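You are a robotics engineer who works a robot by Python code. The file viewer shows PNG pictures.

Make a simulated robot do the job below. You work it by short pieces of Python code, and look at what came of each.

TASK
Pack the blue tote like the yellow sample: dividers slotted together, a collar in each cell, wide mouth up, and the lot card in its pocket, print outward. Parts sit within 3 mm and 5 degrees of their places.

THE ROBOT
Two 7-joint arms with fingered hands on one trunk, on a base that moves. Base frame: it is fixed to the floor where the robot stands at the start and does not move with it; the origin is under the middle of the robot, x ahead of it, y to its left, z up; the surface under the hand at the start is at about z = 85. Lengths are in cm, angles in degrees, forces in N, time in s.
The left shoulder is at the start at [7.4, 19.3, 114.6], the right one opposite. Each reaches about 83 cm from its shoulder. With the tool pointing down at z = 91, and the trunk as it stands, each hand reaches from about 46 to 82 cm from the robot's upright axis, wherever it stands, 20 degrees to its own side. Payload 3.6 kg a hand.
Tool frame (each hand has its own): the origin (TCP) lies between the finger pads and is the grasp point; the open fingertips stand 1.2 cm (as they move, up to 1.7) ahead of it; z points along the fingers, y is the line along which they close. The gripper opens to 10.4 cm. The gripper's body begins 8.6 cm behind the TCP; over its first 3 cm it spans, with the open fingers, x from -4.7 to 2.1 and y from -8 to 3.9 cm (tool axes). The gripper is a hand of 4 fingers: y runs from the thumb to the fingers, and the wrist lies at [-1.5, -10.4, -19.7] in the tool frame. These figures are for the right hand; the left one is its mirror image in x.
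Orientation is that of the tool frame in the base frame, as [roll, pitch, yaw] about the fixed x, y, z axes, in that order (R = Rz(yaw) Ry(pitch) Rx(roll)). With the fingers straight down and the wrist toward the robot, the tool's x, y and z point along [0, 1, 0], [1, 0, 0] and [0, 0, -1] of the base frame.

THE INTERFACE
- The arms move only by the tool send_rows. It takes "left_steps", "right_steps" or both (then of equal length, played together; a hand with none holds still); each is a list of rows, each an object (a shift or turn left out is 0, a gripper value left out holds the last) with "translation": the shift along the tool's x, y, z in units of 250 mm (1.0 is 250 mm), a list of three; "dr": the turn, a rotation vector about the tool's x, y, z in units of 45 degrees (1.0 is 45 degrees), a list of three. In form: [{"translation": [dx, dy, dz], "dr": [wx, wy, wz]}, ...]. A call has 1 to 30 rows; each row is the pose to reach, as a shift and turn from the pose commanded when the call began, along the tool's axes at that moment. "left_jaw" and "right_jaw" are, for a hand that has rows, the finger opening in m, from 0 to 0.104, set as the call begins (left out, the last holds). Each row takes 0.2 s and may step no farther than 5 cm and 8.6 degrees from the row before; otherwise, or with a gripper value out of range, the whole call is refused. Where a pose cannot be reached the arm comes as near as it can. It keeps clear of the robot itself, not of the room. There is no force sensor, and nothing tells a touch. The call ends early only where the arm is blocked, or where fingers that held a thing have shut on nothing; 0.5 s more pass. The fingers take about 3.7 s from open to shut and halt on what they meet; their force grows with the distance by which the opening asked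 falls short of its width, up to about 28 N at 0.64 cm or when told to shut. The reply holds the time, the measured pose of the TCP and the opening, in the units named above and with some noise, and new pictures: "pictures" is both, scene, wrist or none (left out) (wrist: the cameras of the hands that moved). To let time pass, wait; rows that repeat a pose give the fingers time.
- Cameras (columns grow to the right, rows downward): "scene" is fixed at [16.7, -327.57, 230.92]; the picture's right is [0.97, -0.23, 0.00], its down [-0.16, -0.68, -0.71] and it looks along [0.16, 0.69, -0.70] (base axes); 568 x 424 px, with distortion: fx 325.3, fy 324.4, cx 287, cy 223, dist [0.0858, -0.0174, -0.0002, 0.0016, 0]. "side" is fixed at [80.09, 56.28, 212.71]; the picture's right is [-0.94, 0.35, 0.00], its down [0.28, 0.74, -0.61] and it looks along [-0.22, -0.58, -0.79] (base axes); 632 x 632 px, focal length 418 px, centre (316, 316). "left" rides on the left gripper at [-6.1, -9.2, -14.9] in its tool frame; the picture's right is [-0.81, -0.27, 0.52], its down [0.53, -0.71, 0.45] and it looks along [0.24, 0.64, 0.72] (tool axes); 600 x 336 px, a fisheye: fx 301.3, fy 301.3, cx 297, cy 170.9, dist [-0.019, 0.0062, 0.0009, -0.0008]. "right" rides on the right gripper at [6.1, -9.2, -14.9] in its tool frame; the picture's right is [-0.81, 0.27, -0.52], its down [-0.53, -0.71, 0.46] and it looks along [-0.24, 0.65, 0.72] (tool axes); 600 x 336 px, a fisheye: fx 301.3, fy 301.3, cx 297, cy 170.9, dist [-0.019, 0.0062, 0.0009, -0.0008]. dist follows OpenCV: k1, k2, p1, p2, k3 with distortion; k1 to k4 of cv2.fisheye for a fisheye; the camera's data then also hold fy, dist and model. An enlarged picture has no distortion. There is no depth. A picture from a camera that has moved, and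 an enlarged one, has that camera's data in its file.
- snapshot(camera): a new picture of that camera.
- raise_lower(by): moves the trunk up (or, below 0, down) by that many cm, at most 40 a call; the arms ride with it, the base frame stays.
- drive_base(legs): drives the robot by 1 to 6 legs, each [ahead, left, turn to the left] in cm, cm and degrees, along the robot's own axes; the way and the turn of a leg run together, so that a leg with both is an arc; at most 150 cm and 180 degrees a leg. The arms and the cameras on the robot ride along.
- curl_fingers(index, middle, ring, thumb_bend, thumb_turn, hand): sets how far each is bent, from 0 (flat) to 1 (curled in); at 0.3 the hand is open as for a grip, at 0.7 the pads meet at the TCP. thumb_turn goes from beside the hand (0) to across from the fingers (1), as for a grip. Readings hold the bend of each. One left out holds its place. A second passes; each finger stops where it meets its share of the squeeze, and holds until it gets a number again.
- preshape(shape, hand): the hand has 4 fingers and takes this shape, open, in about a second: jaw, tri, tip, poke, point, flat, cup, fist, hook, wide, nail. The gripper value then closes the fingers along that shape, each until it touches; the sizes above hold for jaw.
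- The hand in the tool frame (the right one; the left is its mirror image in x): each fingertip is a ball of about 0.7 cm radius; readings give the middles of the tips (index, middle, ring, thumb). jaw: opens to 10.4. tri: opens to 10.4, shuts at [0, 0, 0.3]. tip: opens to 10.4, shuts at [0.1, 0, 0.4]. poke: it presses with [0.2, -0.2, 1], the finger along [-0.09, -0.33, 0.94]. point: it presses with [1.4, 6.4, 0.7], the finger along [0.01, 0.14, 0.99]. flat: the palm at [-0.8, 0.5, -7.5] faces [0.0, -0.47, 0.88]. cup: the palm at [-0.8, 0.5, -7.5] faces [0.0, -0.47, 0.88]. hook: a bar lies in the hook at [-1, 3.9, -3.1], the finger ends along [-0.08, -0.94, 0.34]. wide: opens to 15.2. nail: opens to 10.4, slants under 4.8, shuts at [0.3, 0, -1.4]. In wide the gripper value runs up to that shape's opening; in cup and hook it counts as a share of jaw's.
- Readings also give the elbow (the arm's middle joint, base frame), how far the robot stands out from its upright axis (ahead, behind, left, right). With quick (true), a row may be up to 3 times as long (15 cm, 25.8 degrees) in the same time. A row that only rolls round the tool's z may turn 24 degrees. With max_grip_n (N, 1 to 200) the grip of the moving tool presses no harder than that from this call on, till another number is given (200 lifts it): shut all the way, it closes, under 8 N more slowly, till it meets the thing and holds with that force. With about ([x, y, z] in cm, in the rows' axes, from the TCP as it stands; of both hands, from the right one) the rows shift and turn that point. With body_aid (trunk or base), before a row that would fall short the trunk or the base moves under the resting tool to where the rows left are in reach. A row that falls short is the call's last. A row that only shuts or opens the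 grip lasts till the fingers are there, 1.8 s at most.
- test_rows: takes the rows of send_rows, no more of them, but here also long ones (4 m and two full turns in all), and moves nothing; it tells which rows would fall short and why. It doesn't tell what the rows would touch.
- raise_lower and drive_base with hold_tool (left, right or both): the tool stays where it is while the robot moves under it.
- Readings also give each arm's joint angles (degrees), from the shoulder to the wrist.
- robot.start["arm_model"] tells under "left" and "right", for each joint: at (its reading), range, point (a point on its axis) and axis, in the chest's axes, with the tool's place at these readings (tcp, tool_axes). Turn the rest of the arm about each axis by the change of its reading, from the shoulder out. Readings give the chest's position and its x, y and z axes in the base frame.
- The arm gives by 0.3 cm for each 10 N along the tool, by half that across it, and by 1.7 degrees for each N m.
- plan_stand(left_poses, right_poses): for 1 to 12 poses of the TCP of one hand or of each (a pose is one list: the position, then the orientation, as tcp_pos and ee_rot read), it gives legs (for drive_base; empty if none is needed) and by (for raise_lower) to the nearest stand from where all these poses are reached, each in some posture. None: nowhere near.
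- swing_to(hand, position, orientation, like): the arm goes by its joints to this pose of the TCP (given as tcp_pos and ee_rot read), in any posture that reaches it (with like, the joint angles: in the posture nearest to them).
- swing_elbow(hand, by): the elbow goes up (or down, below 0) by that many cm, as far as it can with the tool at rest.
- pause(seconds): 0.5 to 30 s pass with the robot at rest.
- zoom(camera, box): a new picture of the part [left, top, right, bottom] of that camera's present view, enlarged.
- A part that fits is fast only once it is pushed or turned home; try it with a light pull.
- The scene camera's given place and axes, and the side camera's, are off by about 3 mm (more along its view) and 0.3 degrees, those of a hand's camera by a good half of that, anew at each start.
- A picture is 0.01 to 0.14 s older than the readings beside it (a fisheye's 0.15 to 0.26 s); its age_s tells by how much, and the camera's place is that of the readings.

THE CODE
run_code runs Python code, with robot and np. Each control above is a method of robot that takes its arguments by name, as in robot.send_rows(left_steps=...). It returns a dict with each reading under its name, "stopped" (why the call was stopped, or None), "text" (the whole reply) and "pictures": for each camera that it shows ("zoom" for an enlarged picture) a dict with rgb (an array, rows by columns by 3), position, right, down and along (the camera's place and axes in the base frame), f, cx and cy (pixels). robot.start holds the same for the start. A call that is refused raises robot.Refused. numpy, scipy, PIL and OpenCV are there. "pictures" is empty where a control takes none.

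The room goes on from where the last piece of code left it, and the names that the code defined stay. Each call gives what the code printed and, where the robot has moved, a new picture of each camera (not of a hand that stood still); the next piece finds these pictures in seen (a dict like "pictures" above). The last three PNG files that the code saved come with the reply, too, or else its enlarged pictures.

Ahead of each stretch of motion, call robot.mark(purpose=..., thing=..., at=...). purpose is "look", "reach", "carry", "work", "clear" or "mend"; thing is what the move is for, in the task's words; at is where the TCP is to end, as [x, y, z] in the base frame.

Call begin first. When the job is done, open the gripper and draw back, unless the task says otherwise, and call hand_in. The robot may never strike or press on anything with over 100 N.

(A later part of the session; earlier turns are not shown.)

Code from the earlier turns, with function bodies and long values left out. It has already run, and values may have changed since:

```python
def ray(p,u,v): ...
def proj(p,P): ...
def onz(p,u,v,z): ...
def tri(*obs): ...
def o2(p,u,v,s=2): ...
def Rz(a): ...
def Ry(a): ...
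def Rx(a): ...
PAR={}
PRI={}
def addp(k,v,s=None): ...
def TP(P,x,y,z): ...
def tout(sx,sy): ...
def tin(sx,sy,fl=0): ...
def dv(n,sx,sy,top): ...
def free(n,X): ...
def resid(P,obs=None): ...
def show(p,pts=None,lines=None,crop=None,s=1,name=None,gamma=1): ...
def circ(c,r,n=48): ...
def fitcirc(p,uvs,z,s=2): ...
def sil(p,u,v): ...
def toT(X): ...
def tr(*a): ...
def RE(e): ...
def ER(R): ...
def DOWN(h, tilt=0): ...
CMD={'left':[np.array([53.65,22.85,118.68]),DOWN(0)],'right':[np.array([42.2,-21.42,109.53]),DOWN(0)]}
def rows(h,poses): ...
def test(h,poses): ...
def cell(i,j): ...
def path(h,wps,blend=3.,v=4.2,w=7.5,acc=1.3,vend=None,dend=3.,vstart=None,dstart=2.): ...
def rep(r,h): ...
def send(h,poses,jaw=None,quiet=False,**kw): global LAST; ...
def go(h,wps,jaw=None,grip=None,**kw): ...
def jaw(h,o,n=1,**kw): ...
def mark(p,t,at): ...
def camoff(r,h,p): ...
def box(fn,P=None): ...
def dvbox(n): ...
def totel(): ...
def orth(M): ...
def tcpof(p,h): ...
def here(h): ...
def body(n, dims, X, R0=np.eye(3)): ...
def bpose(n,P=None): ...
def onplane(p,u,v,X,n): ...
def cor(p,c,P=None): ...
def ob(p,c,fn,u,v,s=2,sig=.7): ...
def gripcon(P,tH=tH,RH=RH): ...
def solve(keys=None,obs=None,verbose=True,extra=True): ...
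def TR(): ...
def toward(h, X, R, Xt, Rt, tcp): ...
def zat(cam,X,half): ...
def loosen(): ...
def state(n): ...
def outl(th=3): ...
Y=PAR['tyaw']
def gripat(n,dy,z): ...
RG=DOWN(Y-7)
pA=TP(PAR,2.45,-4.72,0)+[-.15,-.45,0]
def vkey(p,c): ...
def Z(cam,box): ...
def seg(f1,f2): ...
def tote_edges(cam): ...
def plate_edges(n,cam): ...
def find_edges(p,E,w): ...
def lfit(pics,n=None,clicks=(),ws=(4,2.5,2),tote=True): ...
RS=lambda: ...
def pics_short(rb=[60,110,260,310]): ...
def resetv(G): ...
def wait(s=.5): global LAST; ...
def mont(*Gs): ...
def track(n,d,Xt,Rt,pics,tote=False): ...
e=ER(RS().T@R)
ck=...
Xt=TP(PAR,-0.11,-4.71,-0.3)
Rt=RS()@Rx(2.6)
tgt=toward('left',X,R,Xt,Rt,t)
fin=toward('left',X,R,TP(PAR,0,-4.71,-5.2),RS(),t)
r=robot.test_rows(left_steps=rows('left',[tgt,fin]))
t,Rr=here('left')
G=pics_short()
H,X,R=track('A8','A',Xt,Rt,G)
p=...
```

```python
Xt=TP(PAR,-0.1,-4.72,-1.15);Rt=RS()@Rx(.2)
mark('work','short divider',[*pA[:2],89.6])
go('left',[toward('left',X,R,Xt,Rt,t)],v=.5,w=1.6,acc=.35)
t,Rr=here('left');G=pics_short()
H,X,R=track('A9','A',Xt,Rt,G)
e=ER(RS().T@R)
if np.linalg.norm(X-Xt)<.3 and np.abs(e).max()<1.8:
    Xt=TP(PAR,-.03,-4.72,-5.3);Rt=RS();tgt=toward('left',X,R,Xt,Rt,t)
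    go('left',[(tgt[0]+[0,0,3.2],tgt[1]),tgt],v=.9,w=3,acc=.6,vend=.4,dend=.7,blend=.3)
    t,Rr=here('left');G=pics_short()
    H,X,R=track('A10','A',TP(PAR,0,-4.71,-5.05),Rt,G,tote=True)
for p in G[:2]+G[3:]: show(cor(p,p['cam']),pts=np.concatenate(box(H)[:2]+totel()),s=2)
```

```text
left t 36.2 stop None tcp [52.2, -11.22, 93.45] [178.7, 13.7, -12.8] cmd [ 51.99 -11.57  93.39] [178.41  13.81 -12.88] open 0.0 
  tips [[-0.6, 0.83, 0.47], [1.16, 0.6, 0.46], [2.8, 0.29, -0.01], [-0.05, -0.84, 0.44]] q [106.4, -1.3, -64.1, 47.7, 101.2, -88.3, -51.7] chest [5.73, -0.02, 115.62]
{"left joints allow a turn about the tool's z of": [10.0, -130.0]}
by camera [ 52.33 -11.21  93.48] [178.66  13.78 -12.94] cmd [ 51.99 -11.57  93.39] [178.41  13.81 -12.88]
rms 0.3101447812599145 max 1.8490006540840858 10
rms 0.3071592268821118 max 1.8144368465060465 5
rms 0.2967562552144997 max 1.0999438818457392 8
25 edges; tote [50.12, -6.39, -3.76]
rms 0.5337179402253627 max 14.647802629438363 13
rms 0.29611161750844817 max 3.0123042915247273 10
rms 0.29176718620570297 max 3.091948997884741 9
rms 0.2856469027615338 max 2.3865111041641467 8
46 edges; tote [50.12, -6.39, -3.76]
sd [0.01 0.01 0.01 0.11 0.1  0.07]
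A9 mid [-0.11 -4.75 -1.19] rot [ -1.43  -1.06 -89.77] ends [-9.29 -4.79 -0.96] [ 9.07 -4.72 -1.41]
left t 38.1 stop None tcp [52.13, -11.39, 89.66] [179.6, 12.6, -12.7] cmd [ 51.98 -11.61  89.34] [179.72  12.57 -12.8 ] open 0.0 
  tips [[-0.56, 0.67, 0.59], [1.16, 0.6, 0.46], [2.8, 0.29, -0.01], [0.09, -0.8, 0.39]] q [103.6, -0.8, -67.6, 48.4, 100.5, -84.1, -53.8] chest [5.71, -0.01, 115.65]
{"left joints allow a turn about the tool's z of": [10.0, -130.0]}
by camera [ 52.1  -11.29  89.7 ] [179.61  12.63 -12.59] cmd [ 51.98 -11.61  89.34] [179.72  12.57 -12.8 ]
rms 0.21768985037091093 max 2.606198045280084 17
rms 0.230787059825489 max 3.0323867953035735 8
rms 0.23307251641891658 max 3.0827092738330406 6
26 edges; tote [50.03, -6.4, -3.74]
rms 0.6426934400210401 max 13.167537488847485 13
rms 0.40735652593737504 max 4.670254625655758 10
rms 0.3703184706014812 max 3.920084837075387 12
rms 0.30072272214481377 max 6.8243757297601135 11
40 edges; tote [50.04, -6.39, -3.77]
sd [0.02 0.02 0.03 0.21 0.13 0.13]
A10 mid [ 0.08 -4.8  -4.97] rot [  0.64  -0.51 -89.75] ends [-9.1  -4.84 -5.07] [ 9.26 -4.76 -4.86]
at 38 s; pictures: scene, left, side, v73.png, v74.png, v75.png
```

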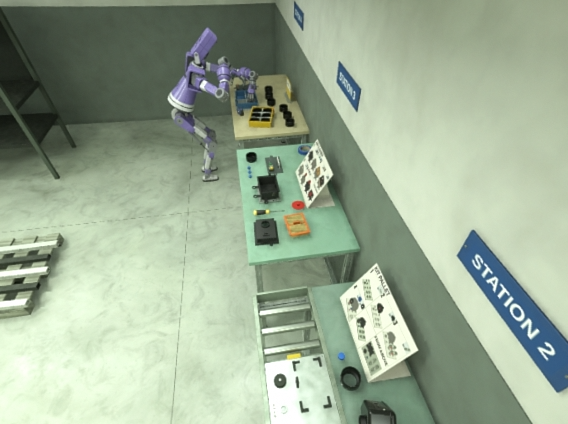

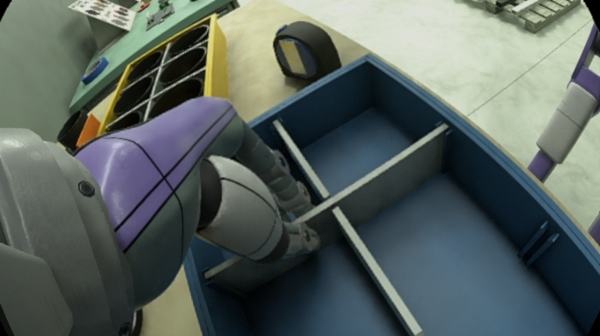

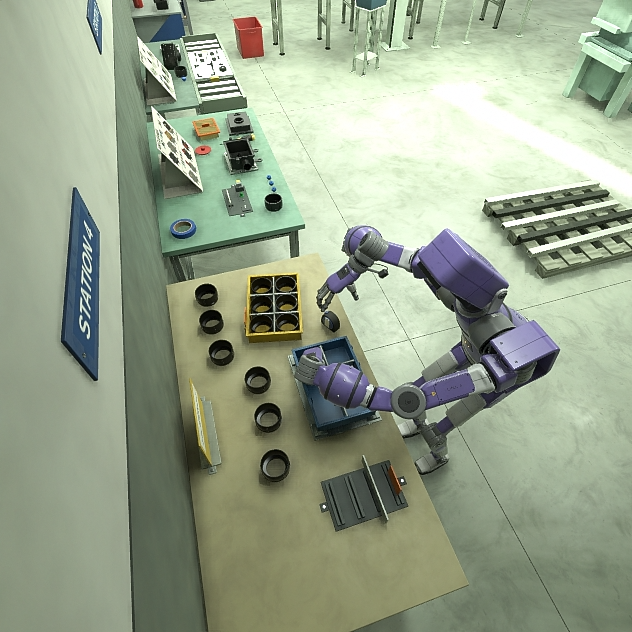

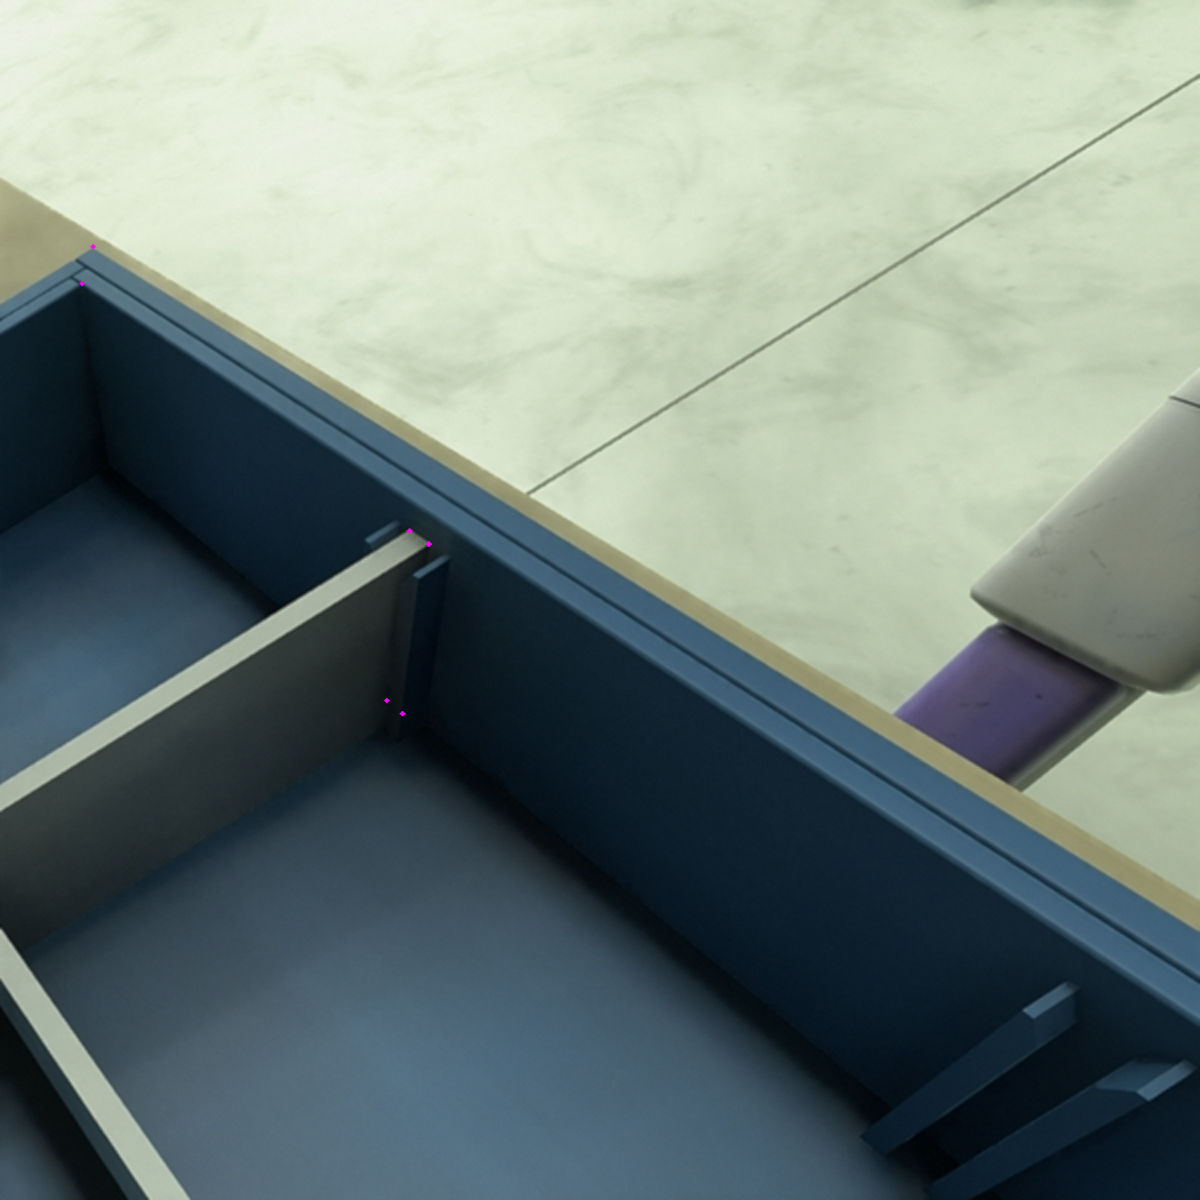

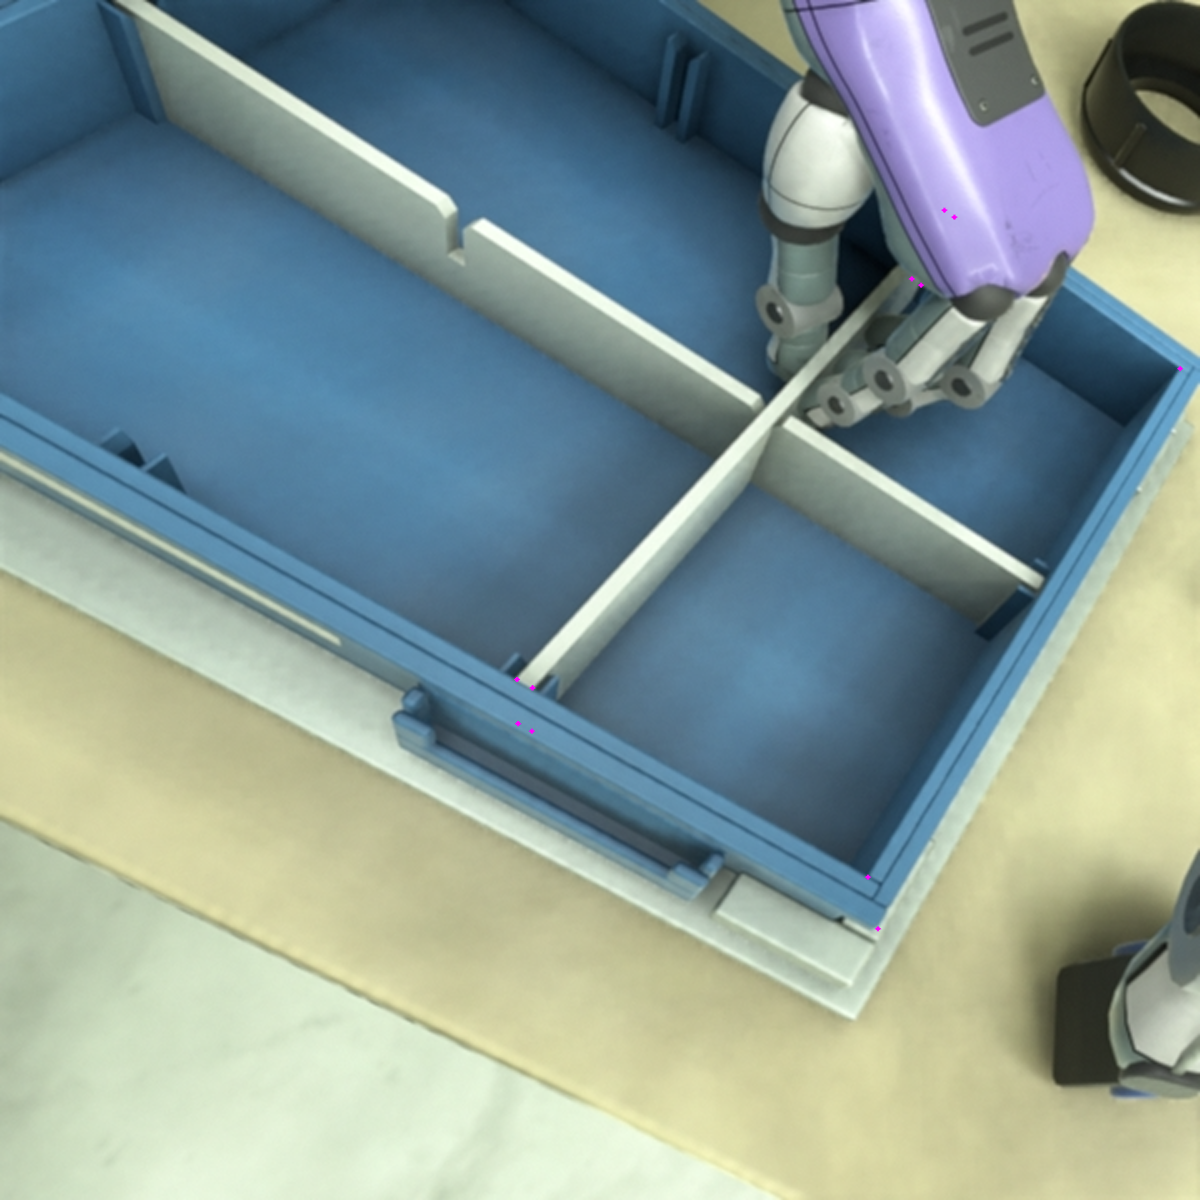

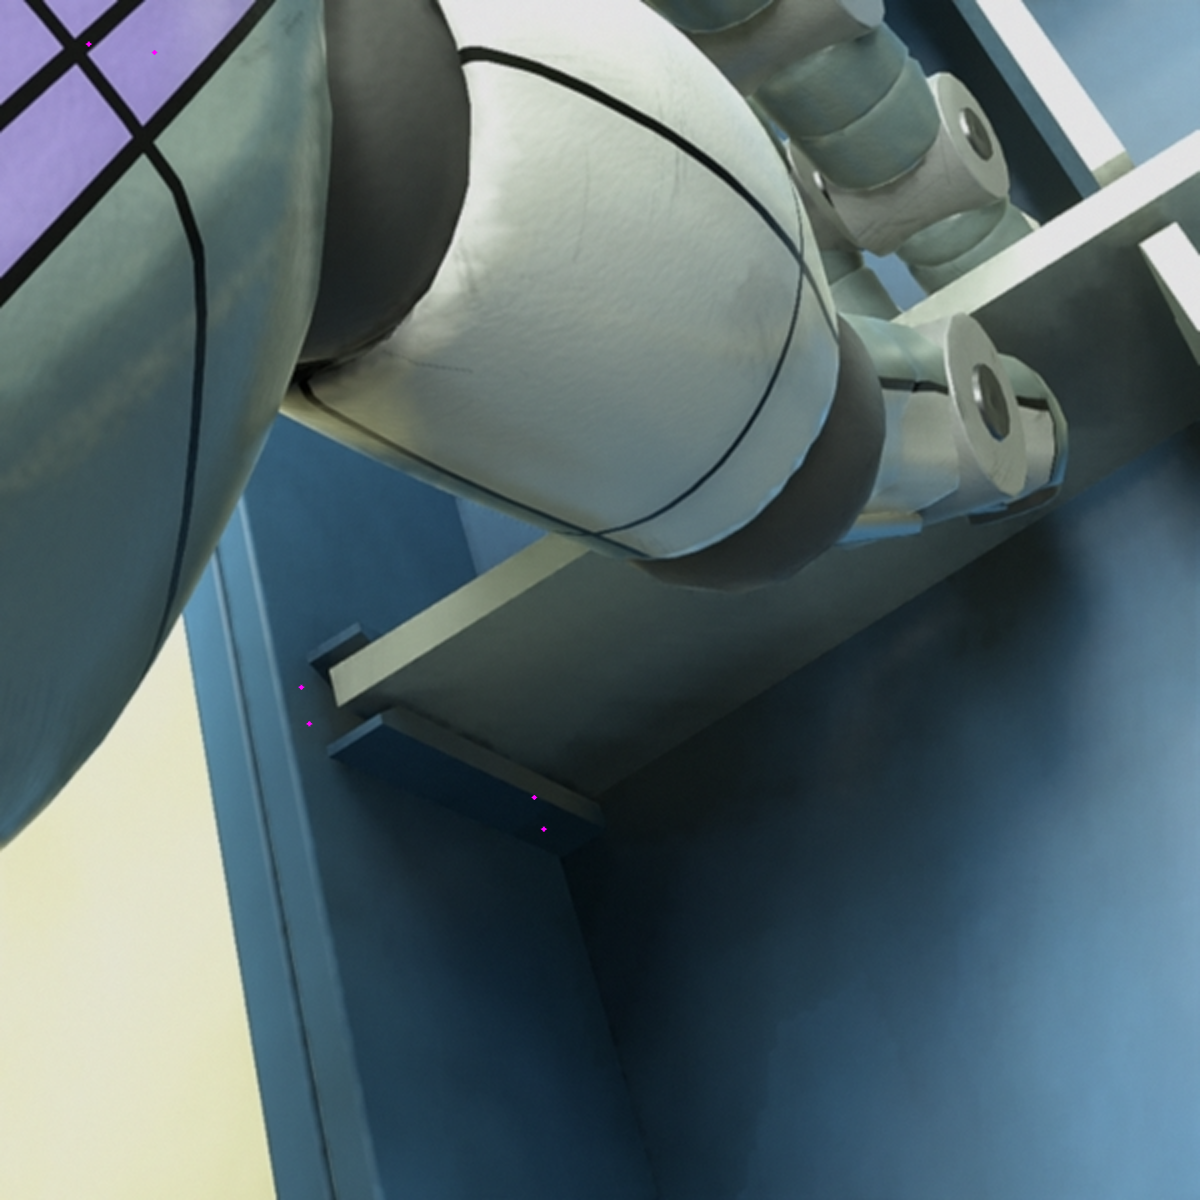

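```python
OFF=np.array([.13,.3,.3])
gB=gripat('B',2.3,89.15)
mark('clear','short divider',CMD['left'][0]+[0,0,5])
jaw('left',2.8,quiet=True)
mark('reach','second short divider',gB)
p0=CMD['left'][0]
go('left',[([*p0[:2],96],CMD['left'][1]),([*gB[:2],96.5],RG),(gB,RG)],blend=[2.2,2],vend=1.2,dend=1.5)
here('left')
a1=Z('left',[150,100,550,336])
show(cor(a1,'left'),pts=np.concatenate(dvbox('B')[:2]),s=1.5)
G=[Z('right',[60,110,260,310]),Z('side',[280,330,388,438]),Z('right',[10,55,200,245])]
H,X,R=track('A11','A',TP(PAR,0,-4.72,-5.05),RS(),G,tote=True)
show(cor(G[1],'side'),pts=np.concatenate(box(H)[1:2]+totel()),s=2)
H,X,R=track('L11','L',TP(PAR,0,0,-5.05),TR(),G,tote=True)
```

```text
left t 44.5 stop None tcp [52.07, 31.78, 89.03] [180.0, -0.1, 79.4] cmd [52.14 31.48 88.85] [180.     0.    79.32] open 2.58 
  tips [[-0.66, 2.21, 0.4], [1.11, 2.14, 0.39], [2.65, 2.05, -0.01], [0.01, -2.2, 0.27]] q [87.1, 75.9, -63.6, 111.7, 63.7, -54.4, 29.4] chest [5.71, -0.02, 115.63]
{"left joints allow a turn about the tool's z of": [180.0, -150.0]}
by camera [52.26 31.74 89.05] [179.96  -0.13  79.3 ] cmd [52.14 31.48 88.85] [180.     0.    79.32]
rms 0.13714807949658758 max 0.7255577067758482 12
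rms 0.13003145493689336 max 0.7321188482790394 5
rms 0.1305539825309884 max 0.6732105999688731 7
26 edges; tote [50.02, -6.4, -3.66]
rms 0.7047183158916815 max 8.05533656809699 14
rms 0.5814494774509108 max 13.475468469881067 12
rms 0.34922453102578743 max 5.141301295291123 11
rms 0.2034969979271284 max 1.8442554351563918 13
40 edges; tote [50.03, -6.41, -3.57]
sd [0.02 0.02 0.03 0.22 0.19 0.08]
A11 mid [ 0.21 -4.77 -5.16] rot [  1.07  -0.09 -89.6 ] ends [-8.97 -4.83 -5.34] [ 9.39 -4.7  -4.99]
rms 0.4373027283034539 max 4.167021154117926 11
rms 0.128575285002694 max 0.8137181533779271 11
rms 0.1285412437154382 max 0.6710608992100664 8
26 edges; tote [50.01, -6.4, -3.65]
rms 0.6523111534763256 max 8.486082786882129 14
rms 0.5169867715315453 max 10.696722307268105 12
rms 0.3097772464526381 max 2.713470156520026 12
rms 0.18144036470882347 max 1.7626811073289574 13
38 edges; tote [50.01, -6.39, -3.65]
sd [0.02 0.03 0.03 0.2  0.25 0.05]
L11 mid [-0.09 -0.35 -5.12] rot [-0.02  0.95 -0.31] ends [ -0.16 -14.27  -5.11] [-0.01 13.58 -5.12]
at 44 s; pictures: scene, left, side, v76.png, v77.png
```

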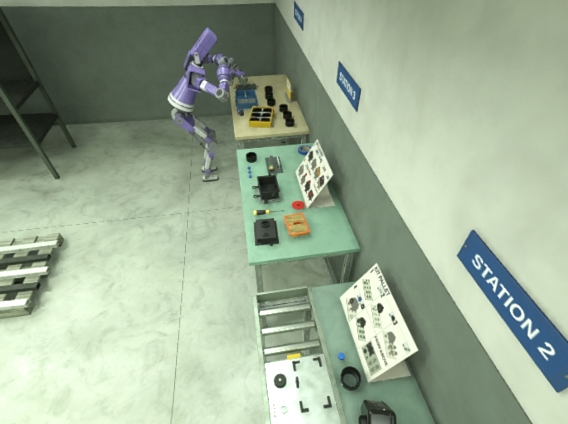

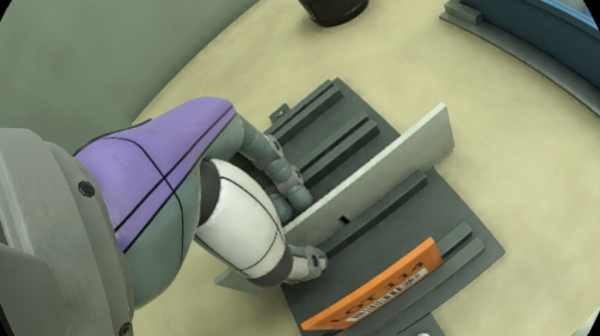

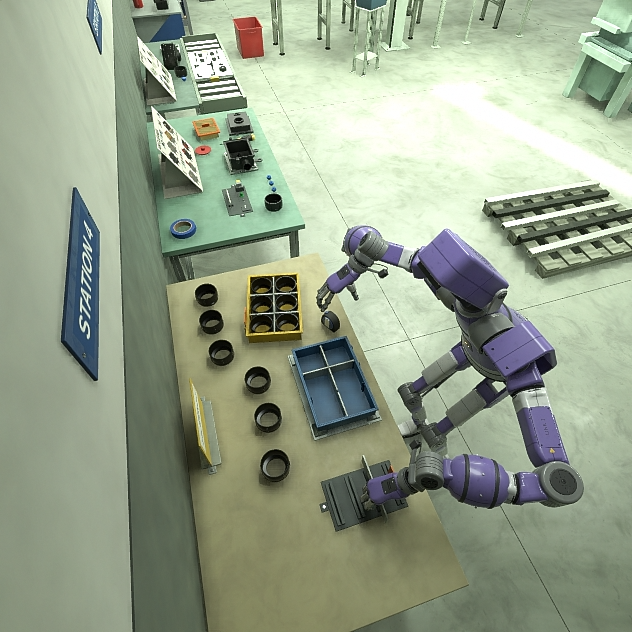

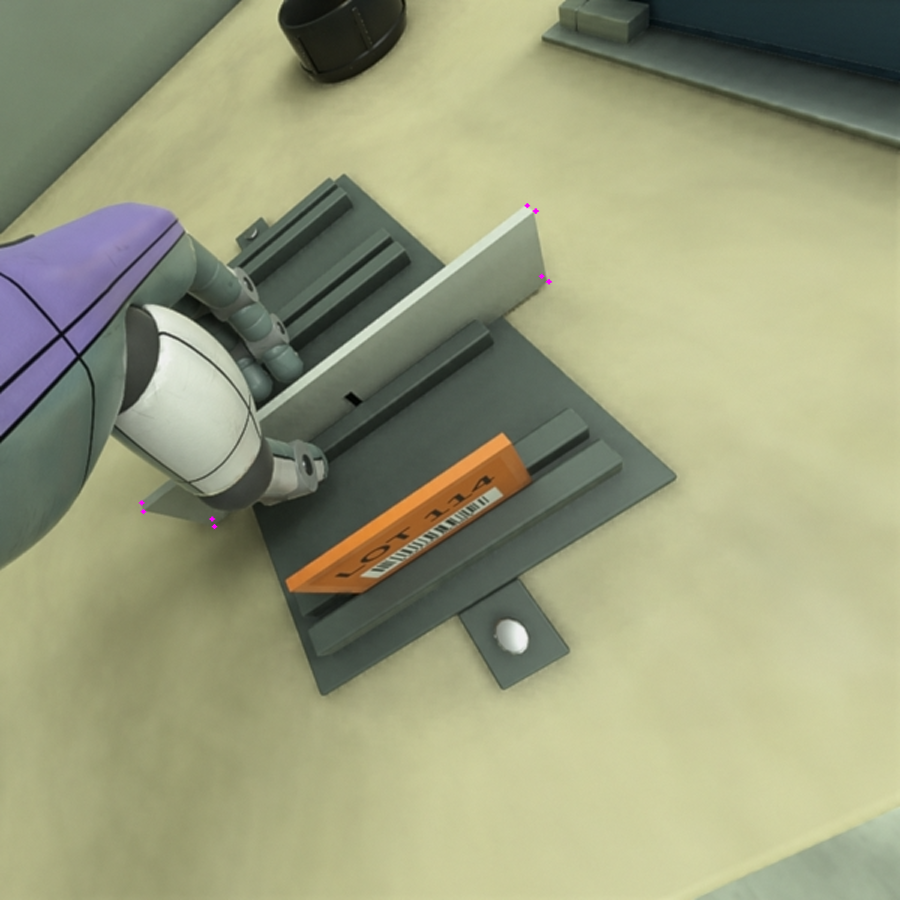

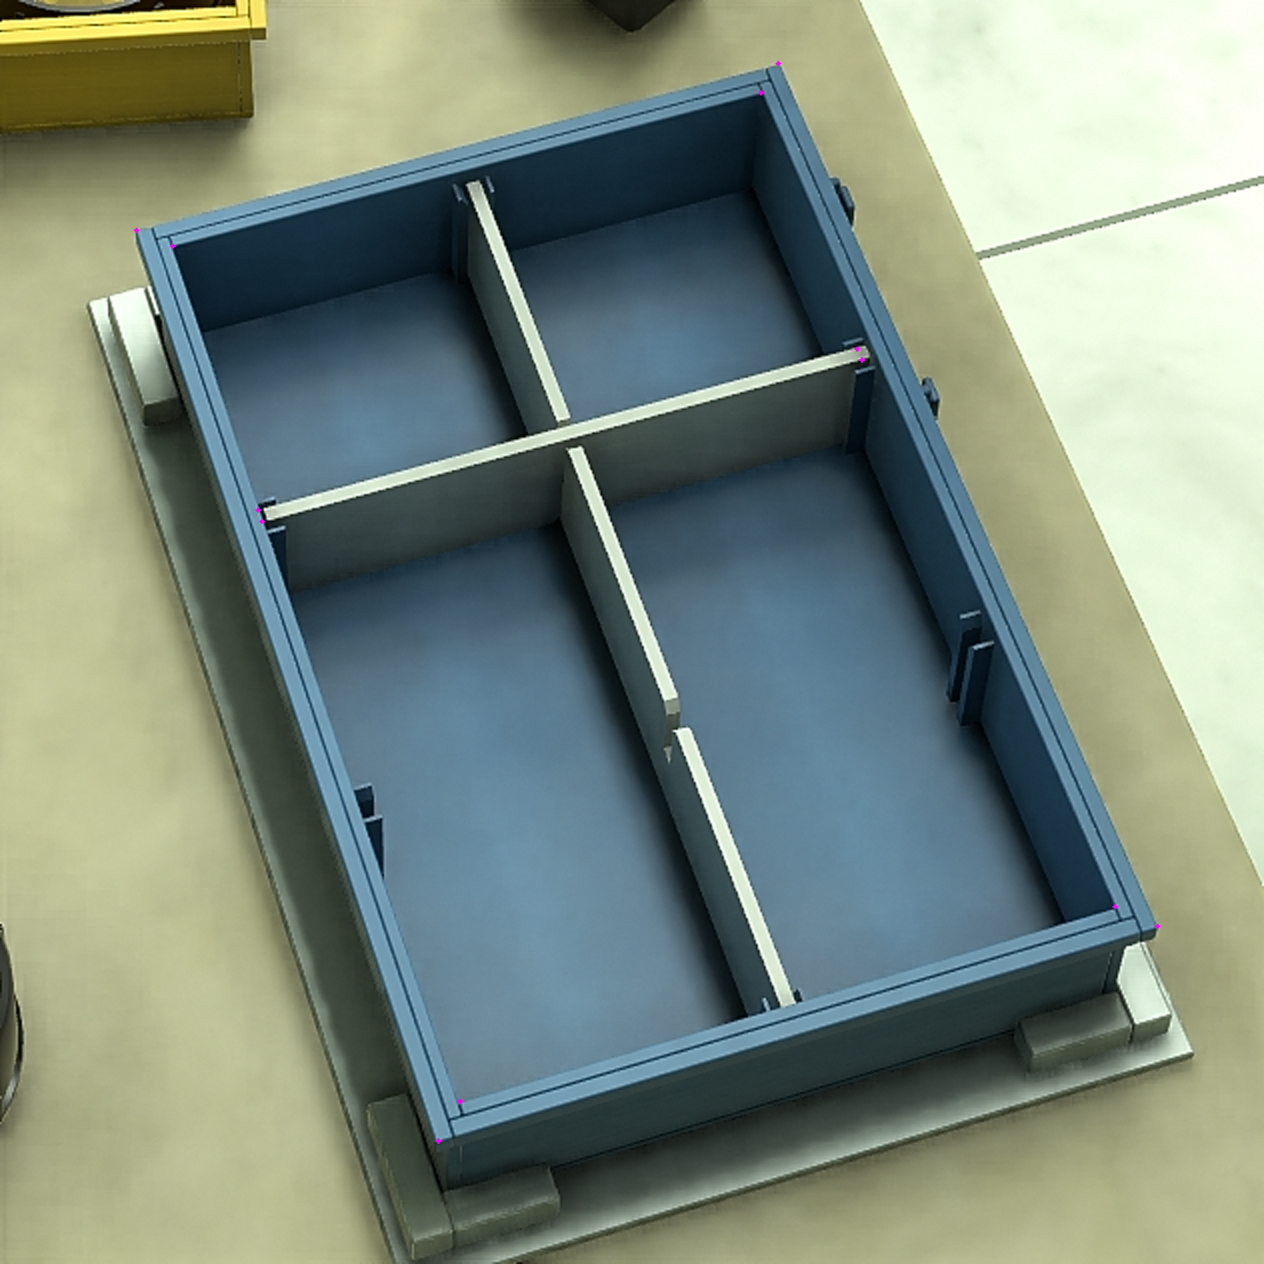

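```python
PAR.update(tx=50.02,ty=-6.40,tyaw=-3.66)
pB=TP(PAR,2.45,4.72,0)+[-.15,-.45,0]
dRt=RS()@Rx(1.5)@RS().T;RP=dRt@DOWN(Y-97)
W=[([*gB[:2],99],RG),([*pB[:2],99],RP),([*pB[:2],95.35],RP)]
r=robot.test_rows(left_steps=rows('left',W));print(r['text']);assert 'every row' in r['text']
r=jaw('left',0,max_grip_n=7)
if r['left_opening']>.45: rep(wait(1),'left')
assert LAST['left_opening']<.45
mark('carry','second short divider',[*pB[:2],89.6])
go('left',W,blend=[2.2,1.8],vstart=1,dstart=1.5)
t,Rr=here('left');RB=[10,55,210,255];G=pics_short(RB)
H,X,R=track('B1','B',t+Rr@[-2.3,.15,3.6],RS()@Rx(2),G)
for p in G[:3]: show(cor(p,p['cam']),pts=np.concatenate(box(H)[:2]+totel()),s=2)
```

```text
every row is in reach
left fingertips at the last pose, as now bent (base frame): [[51.7, -4.0, 95.2], [53.3, -4.3, 95.2], [54.9, -4.6, 95.6], [53.1, 0.1, 95.3]]
left t 46.2 stop None tcp [52.05, 31.8, 89.01] [180.0, -0.2, 79.4] cmd [52.14 31.48 88.85] [180.     0.    79.32] open 0.0 
  tips [[-0.6, 0.77, 0.4], [1.14, 0.75, 0.36], [2.77, 0.41, 0.13], [-0.03, -0.69, 0.36]] q [87.1, 75.9, -63.6, 111.7, 63.7, -54.4, 29.3] chest [5.71, -0.02, 115.63]
{"left joints allow a turn about the tool's z of": [180.0, -150.0]}
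left t 51.1 stop None tcp [52.59, -2.18, 95.6] [-179.9, -1.4, -10.4] cmd [52.62 -2.3  95.35] [-179.82   -1.49  -10.68] open 0.0 
  tips [[-0.6, 0.77, 0.4], [1.14, 0.75, 0.36], [2.77, 0.41, 0.13], [0.06, -0.7, 0.31]] q [104.2, 22.3, -64.1, 81.6, 97.8, -79.9, -46.0] chest [5.73, -0.03, 115.58]
{"left joints allow a turn about the tool's z of": [80.0, -220.0]}
by camera [52.58 -2.1  95.62] [-179.84   -1.52  -10.45] cmd [52.62 -2.3  95.35] [-179.82   -1.49  -10.68]
rms 0.57679162133171 max 2.7838640882917436 10
rms 0.16729444906138677 max 0.8003623277179905 10
rms 0.16499891921105211 max 0.7935711363650256 6
24 edges; tote [50.02, -6.4, -3.66]
rms 0.8098459824185572 max 9.536204132518884 13
rms 0.6986580688679179 max 6.949154114900983 11
rms 0.567039230326406 max 7.996764978377541 12
rms 0.3583382985967753 max 4.4448601831888475 10
46 edges; tote [50.02, -6.4, -3.66]
sd [0.01 0.01 0.01 0.09 0.12 0.07]
B1 mid [0.29 4.45 0.82] rot [  3.6    0.44 -88.97] ends [-8.87  4.29  0.24] [9.45 4.61 1.4 ]
at 51 s; pictures: scene, left, side, v78.png, v79.png, v80.png
```

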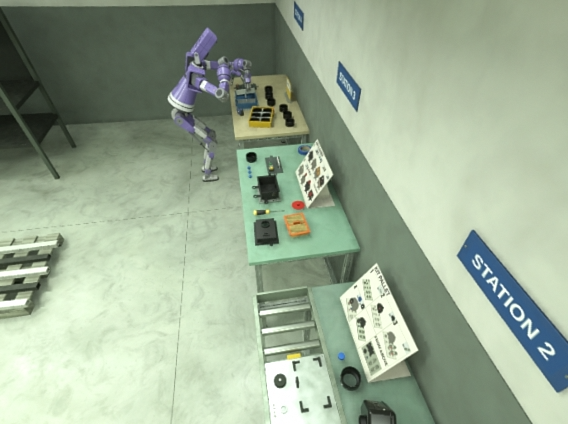

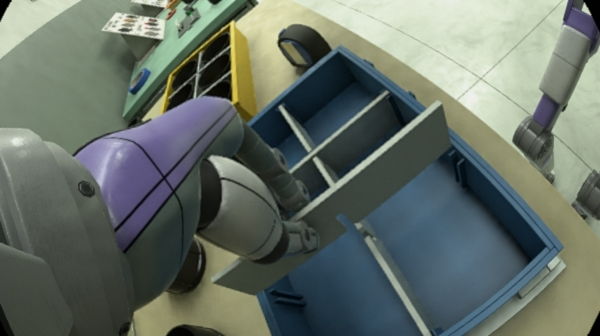

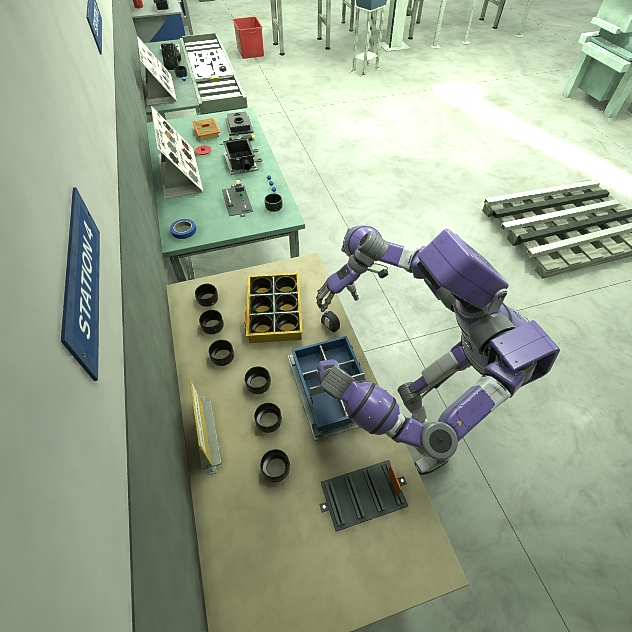

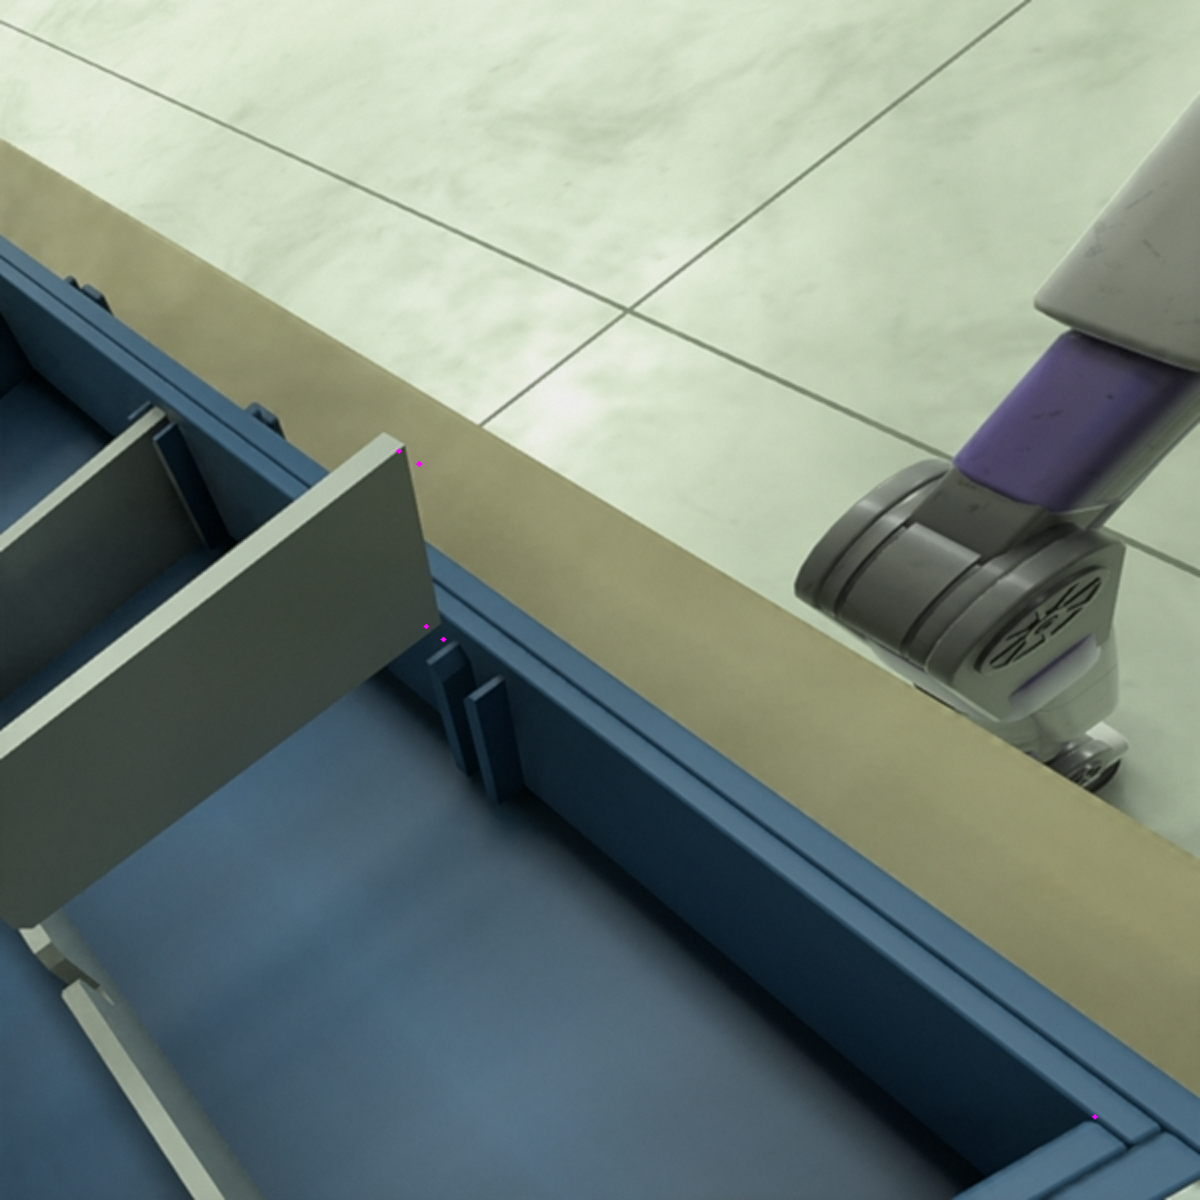

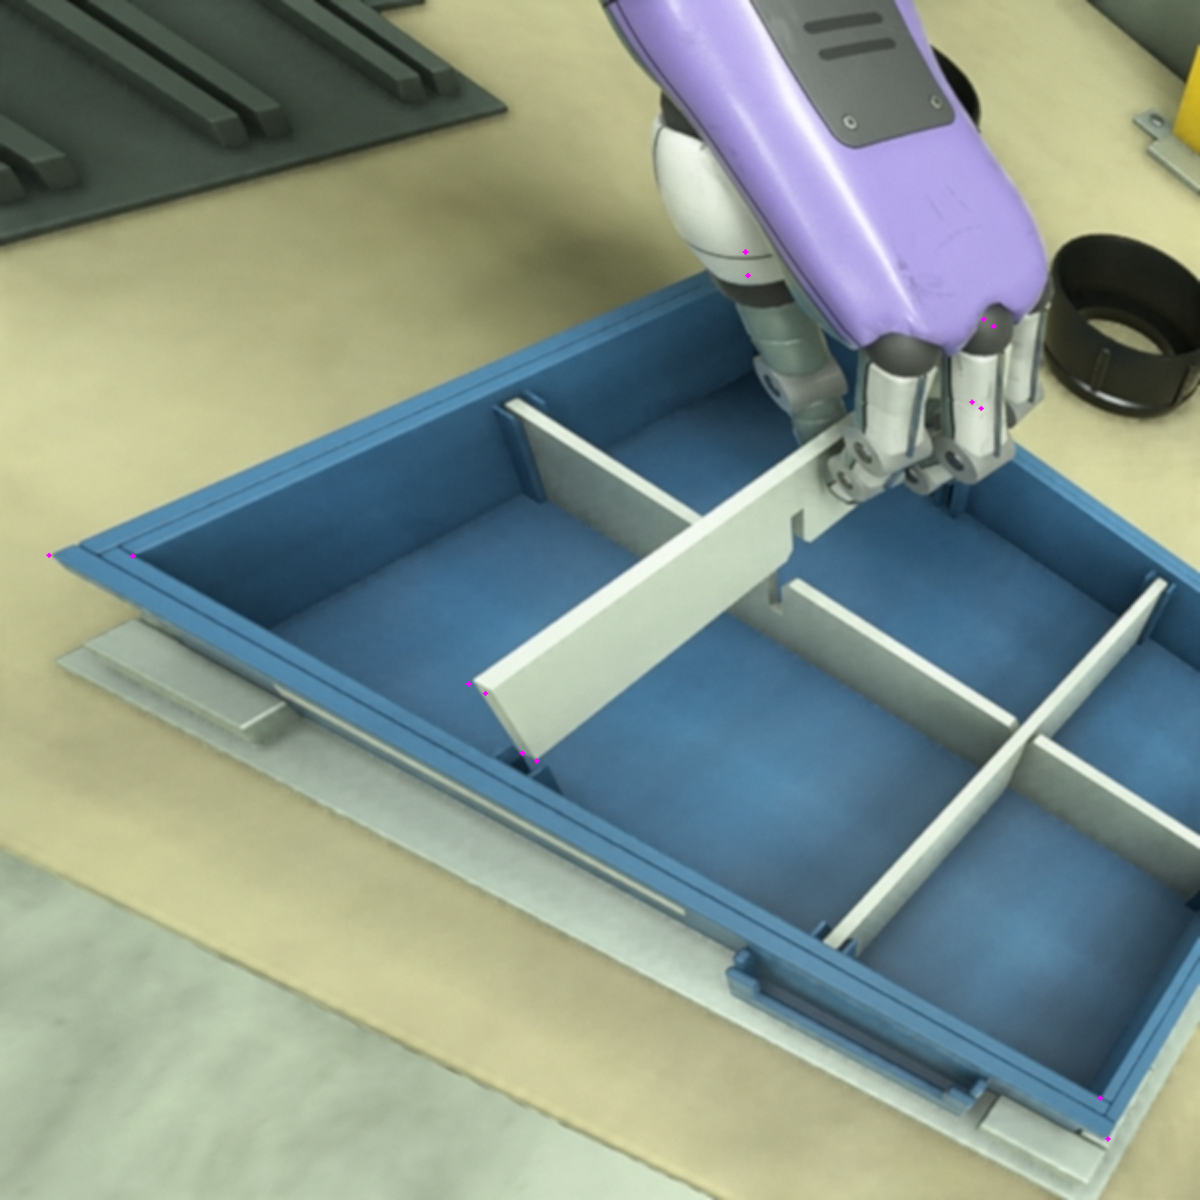

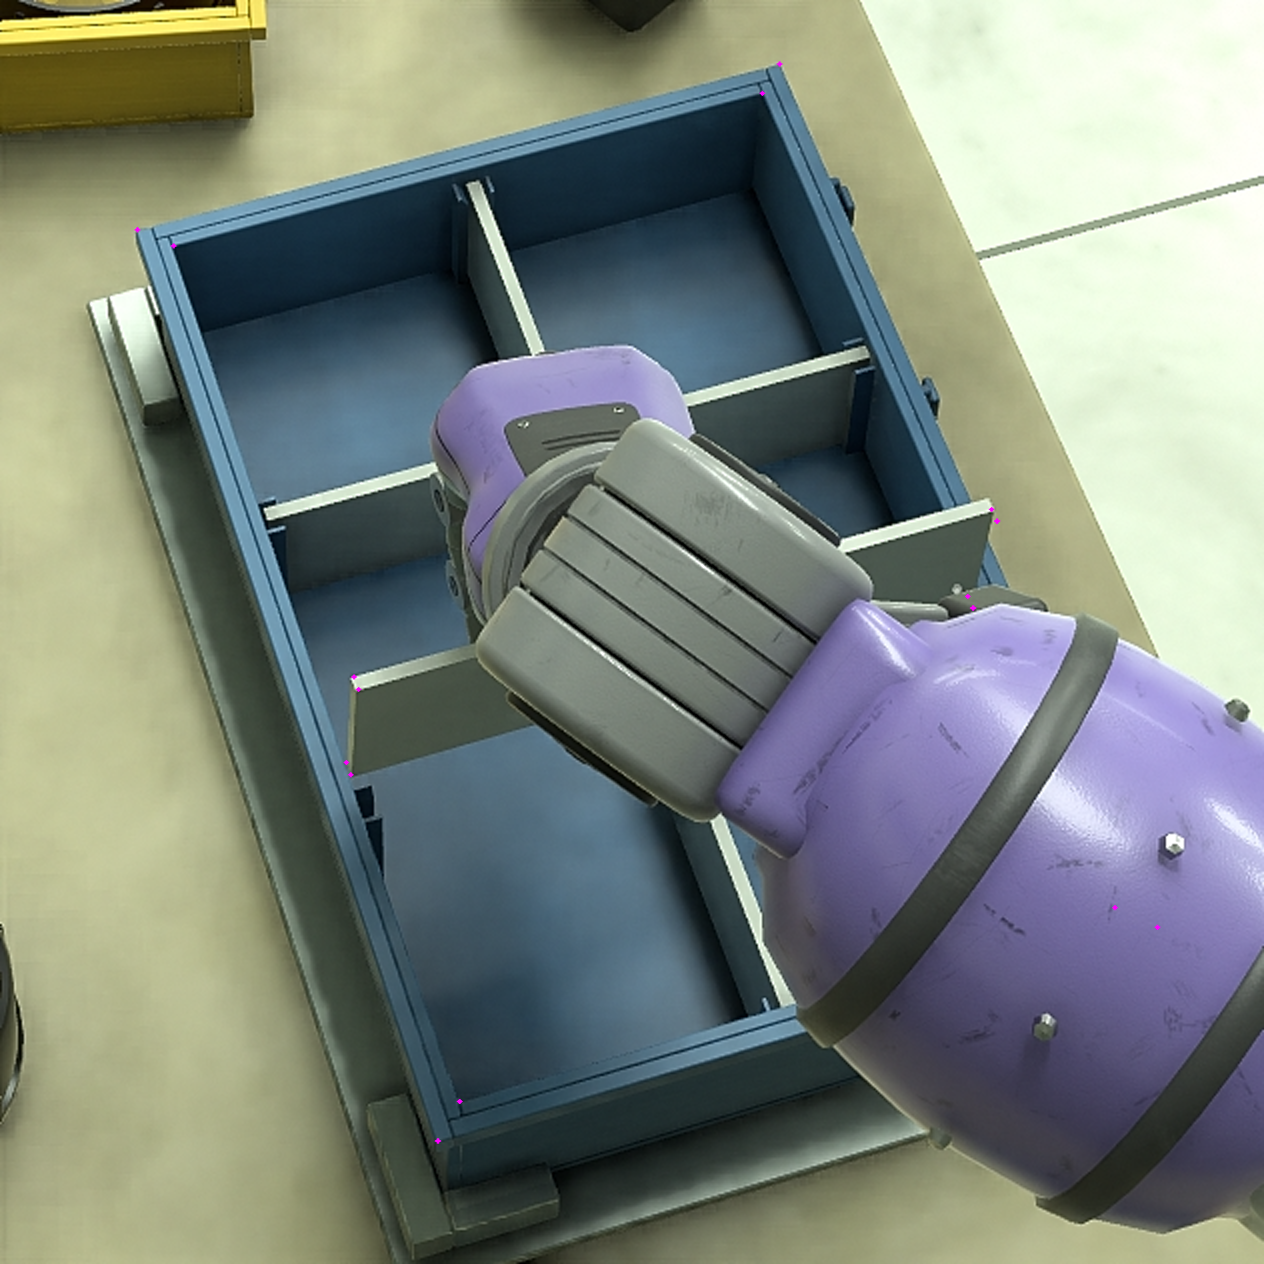

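```python
for i in range(3): PRI.pop(f'B1p{i}');PRI.pop(f'B1w{i}')
resetv(G)
ck=[(G[0],H(1,-1,1),385,432),(G[0],H(-1,-1,1),405,445),(G[0],H(-1,-1,0),440,624),(G[0],tin(-1,1),1096,1122),
(G[1],H(1,-1,1),488,689),(G[1],H(-1,-1,1),472,680),(G[1],H(1,-1,0),536,759),(G[1],tout(-1,1),51,555),
(G[2],H(1,-1,1),989,499),(G[2],H(-1,-1,1),994,511),(G[2],H(1,1,1),351,677),(G[2],H(-1,1,1),355,690),(G[2],H(-1,1,0),352,775)]
X,R=lfit(G,'B1',ck,ws=(4,2.5,2),tote=False)
print('pad in plate frame',R.T@(t+Rr@[0,0,.4]-X))
for p in (G[0],G[2],G[3]): show(cor(p,p['cam']),pts=np.concatenate(box(H)[:2]+totel()),s=1.5)
```

```text
rms 0.2974698512448999 max 0.603468420608948 13
B1 mid [0.25 4.43 1.03] rot [  2.4    0.9  -88.63] ends [-8.92  4.21  0.64] [9.42 4.64 1.41]
rms 0.24336572134287396 max 2.431959912929211 11
rms 0.24276226650455607 max 2.425251000537751 7
rms 0.23906061878979765 max 2.5132472357080298 6
50 edges; tote [50.02, -6.4, -3.66]
sd [0.01 0.01 0.01 0.08 0.11 0.06]
B1 mid [0.22 4.44 0.96] rot [  2.35   1.38 -88.47] ends [-8.95  4.2   0.58] [9.39 4.68 1.33]
pad in plate frame [-0.04  2.2   3.19]
at 51 s; pictures: v81.png, v82.png, v83.png
```

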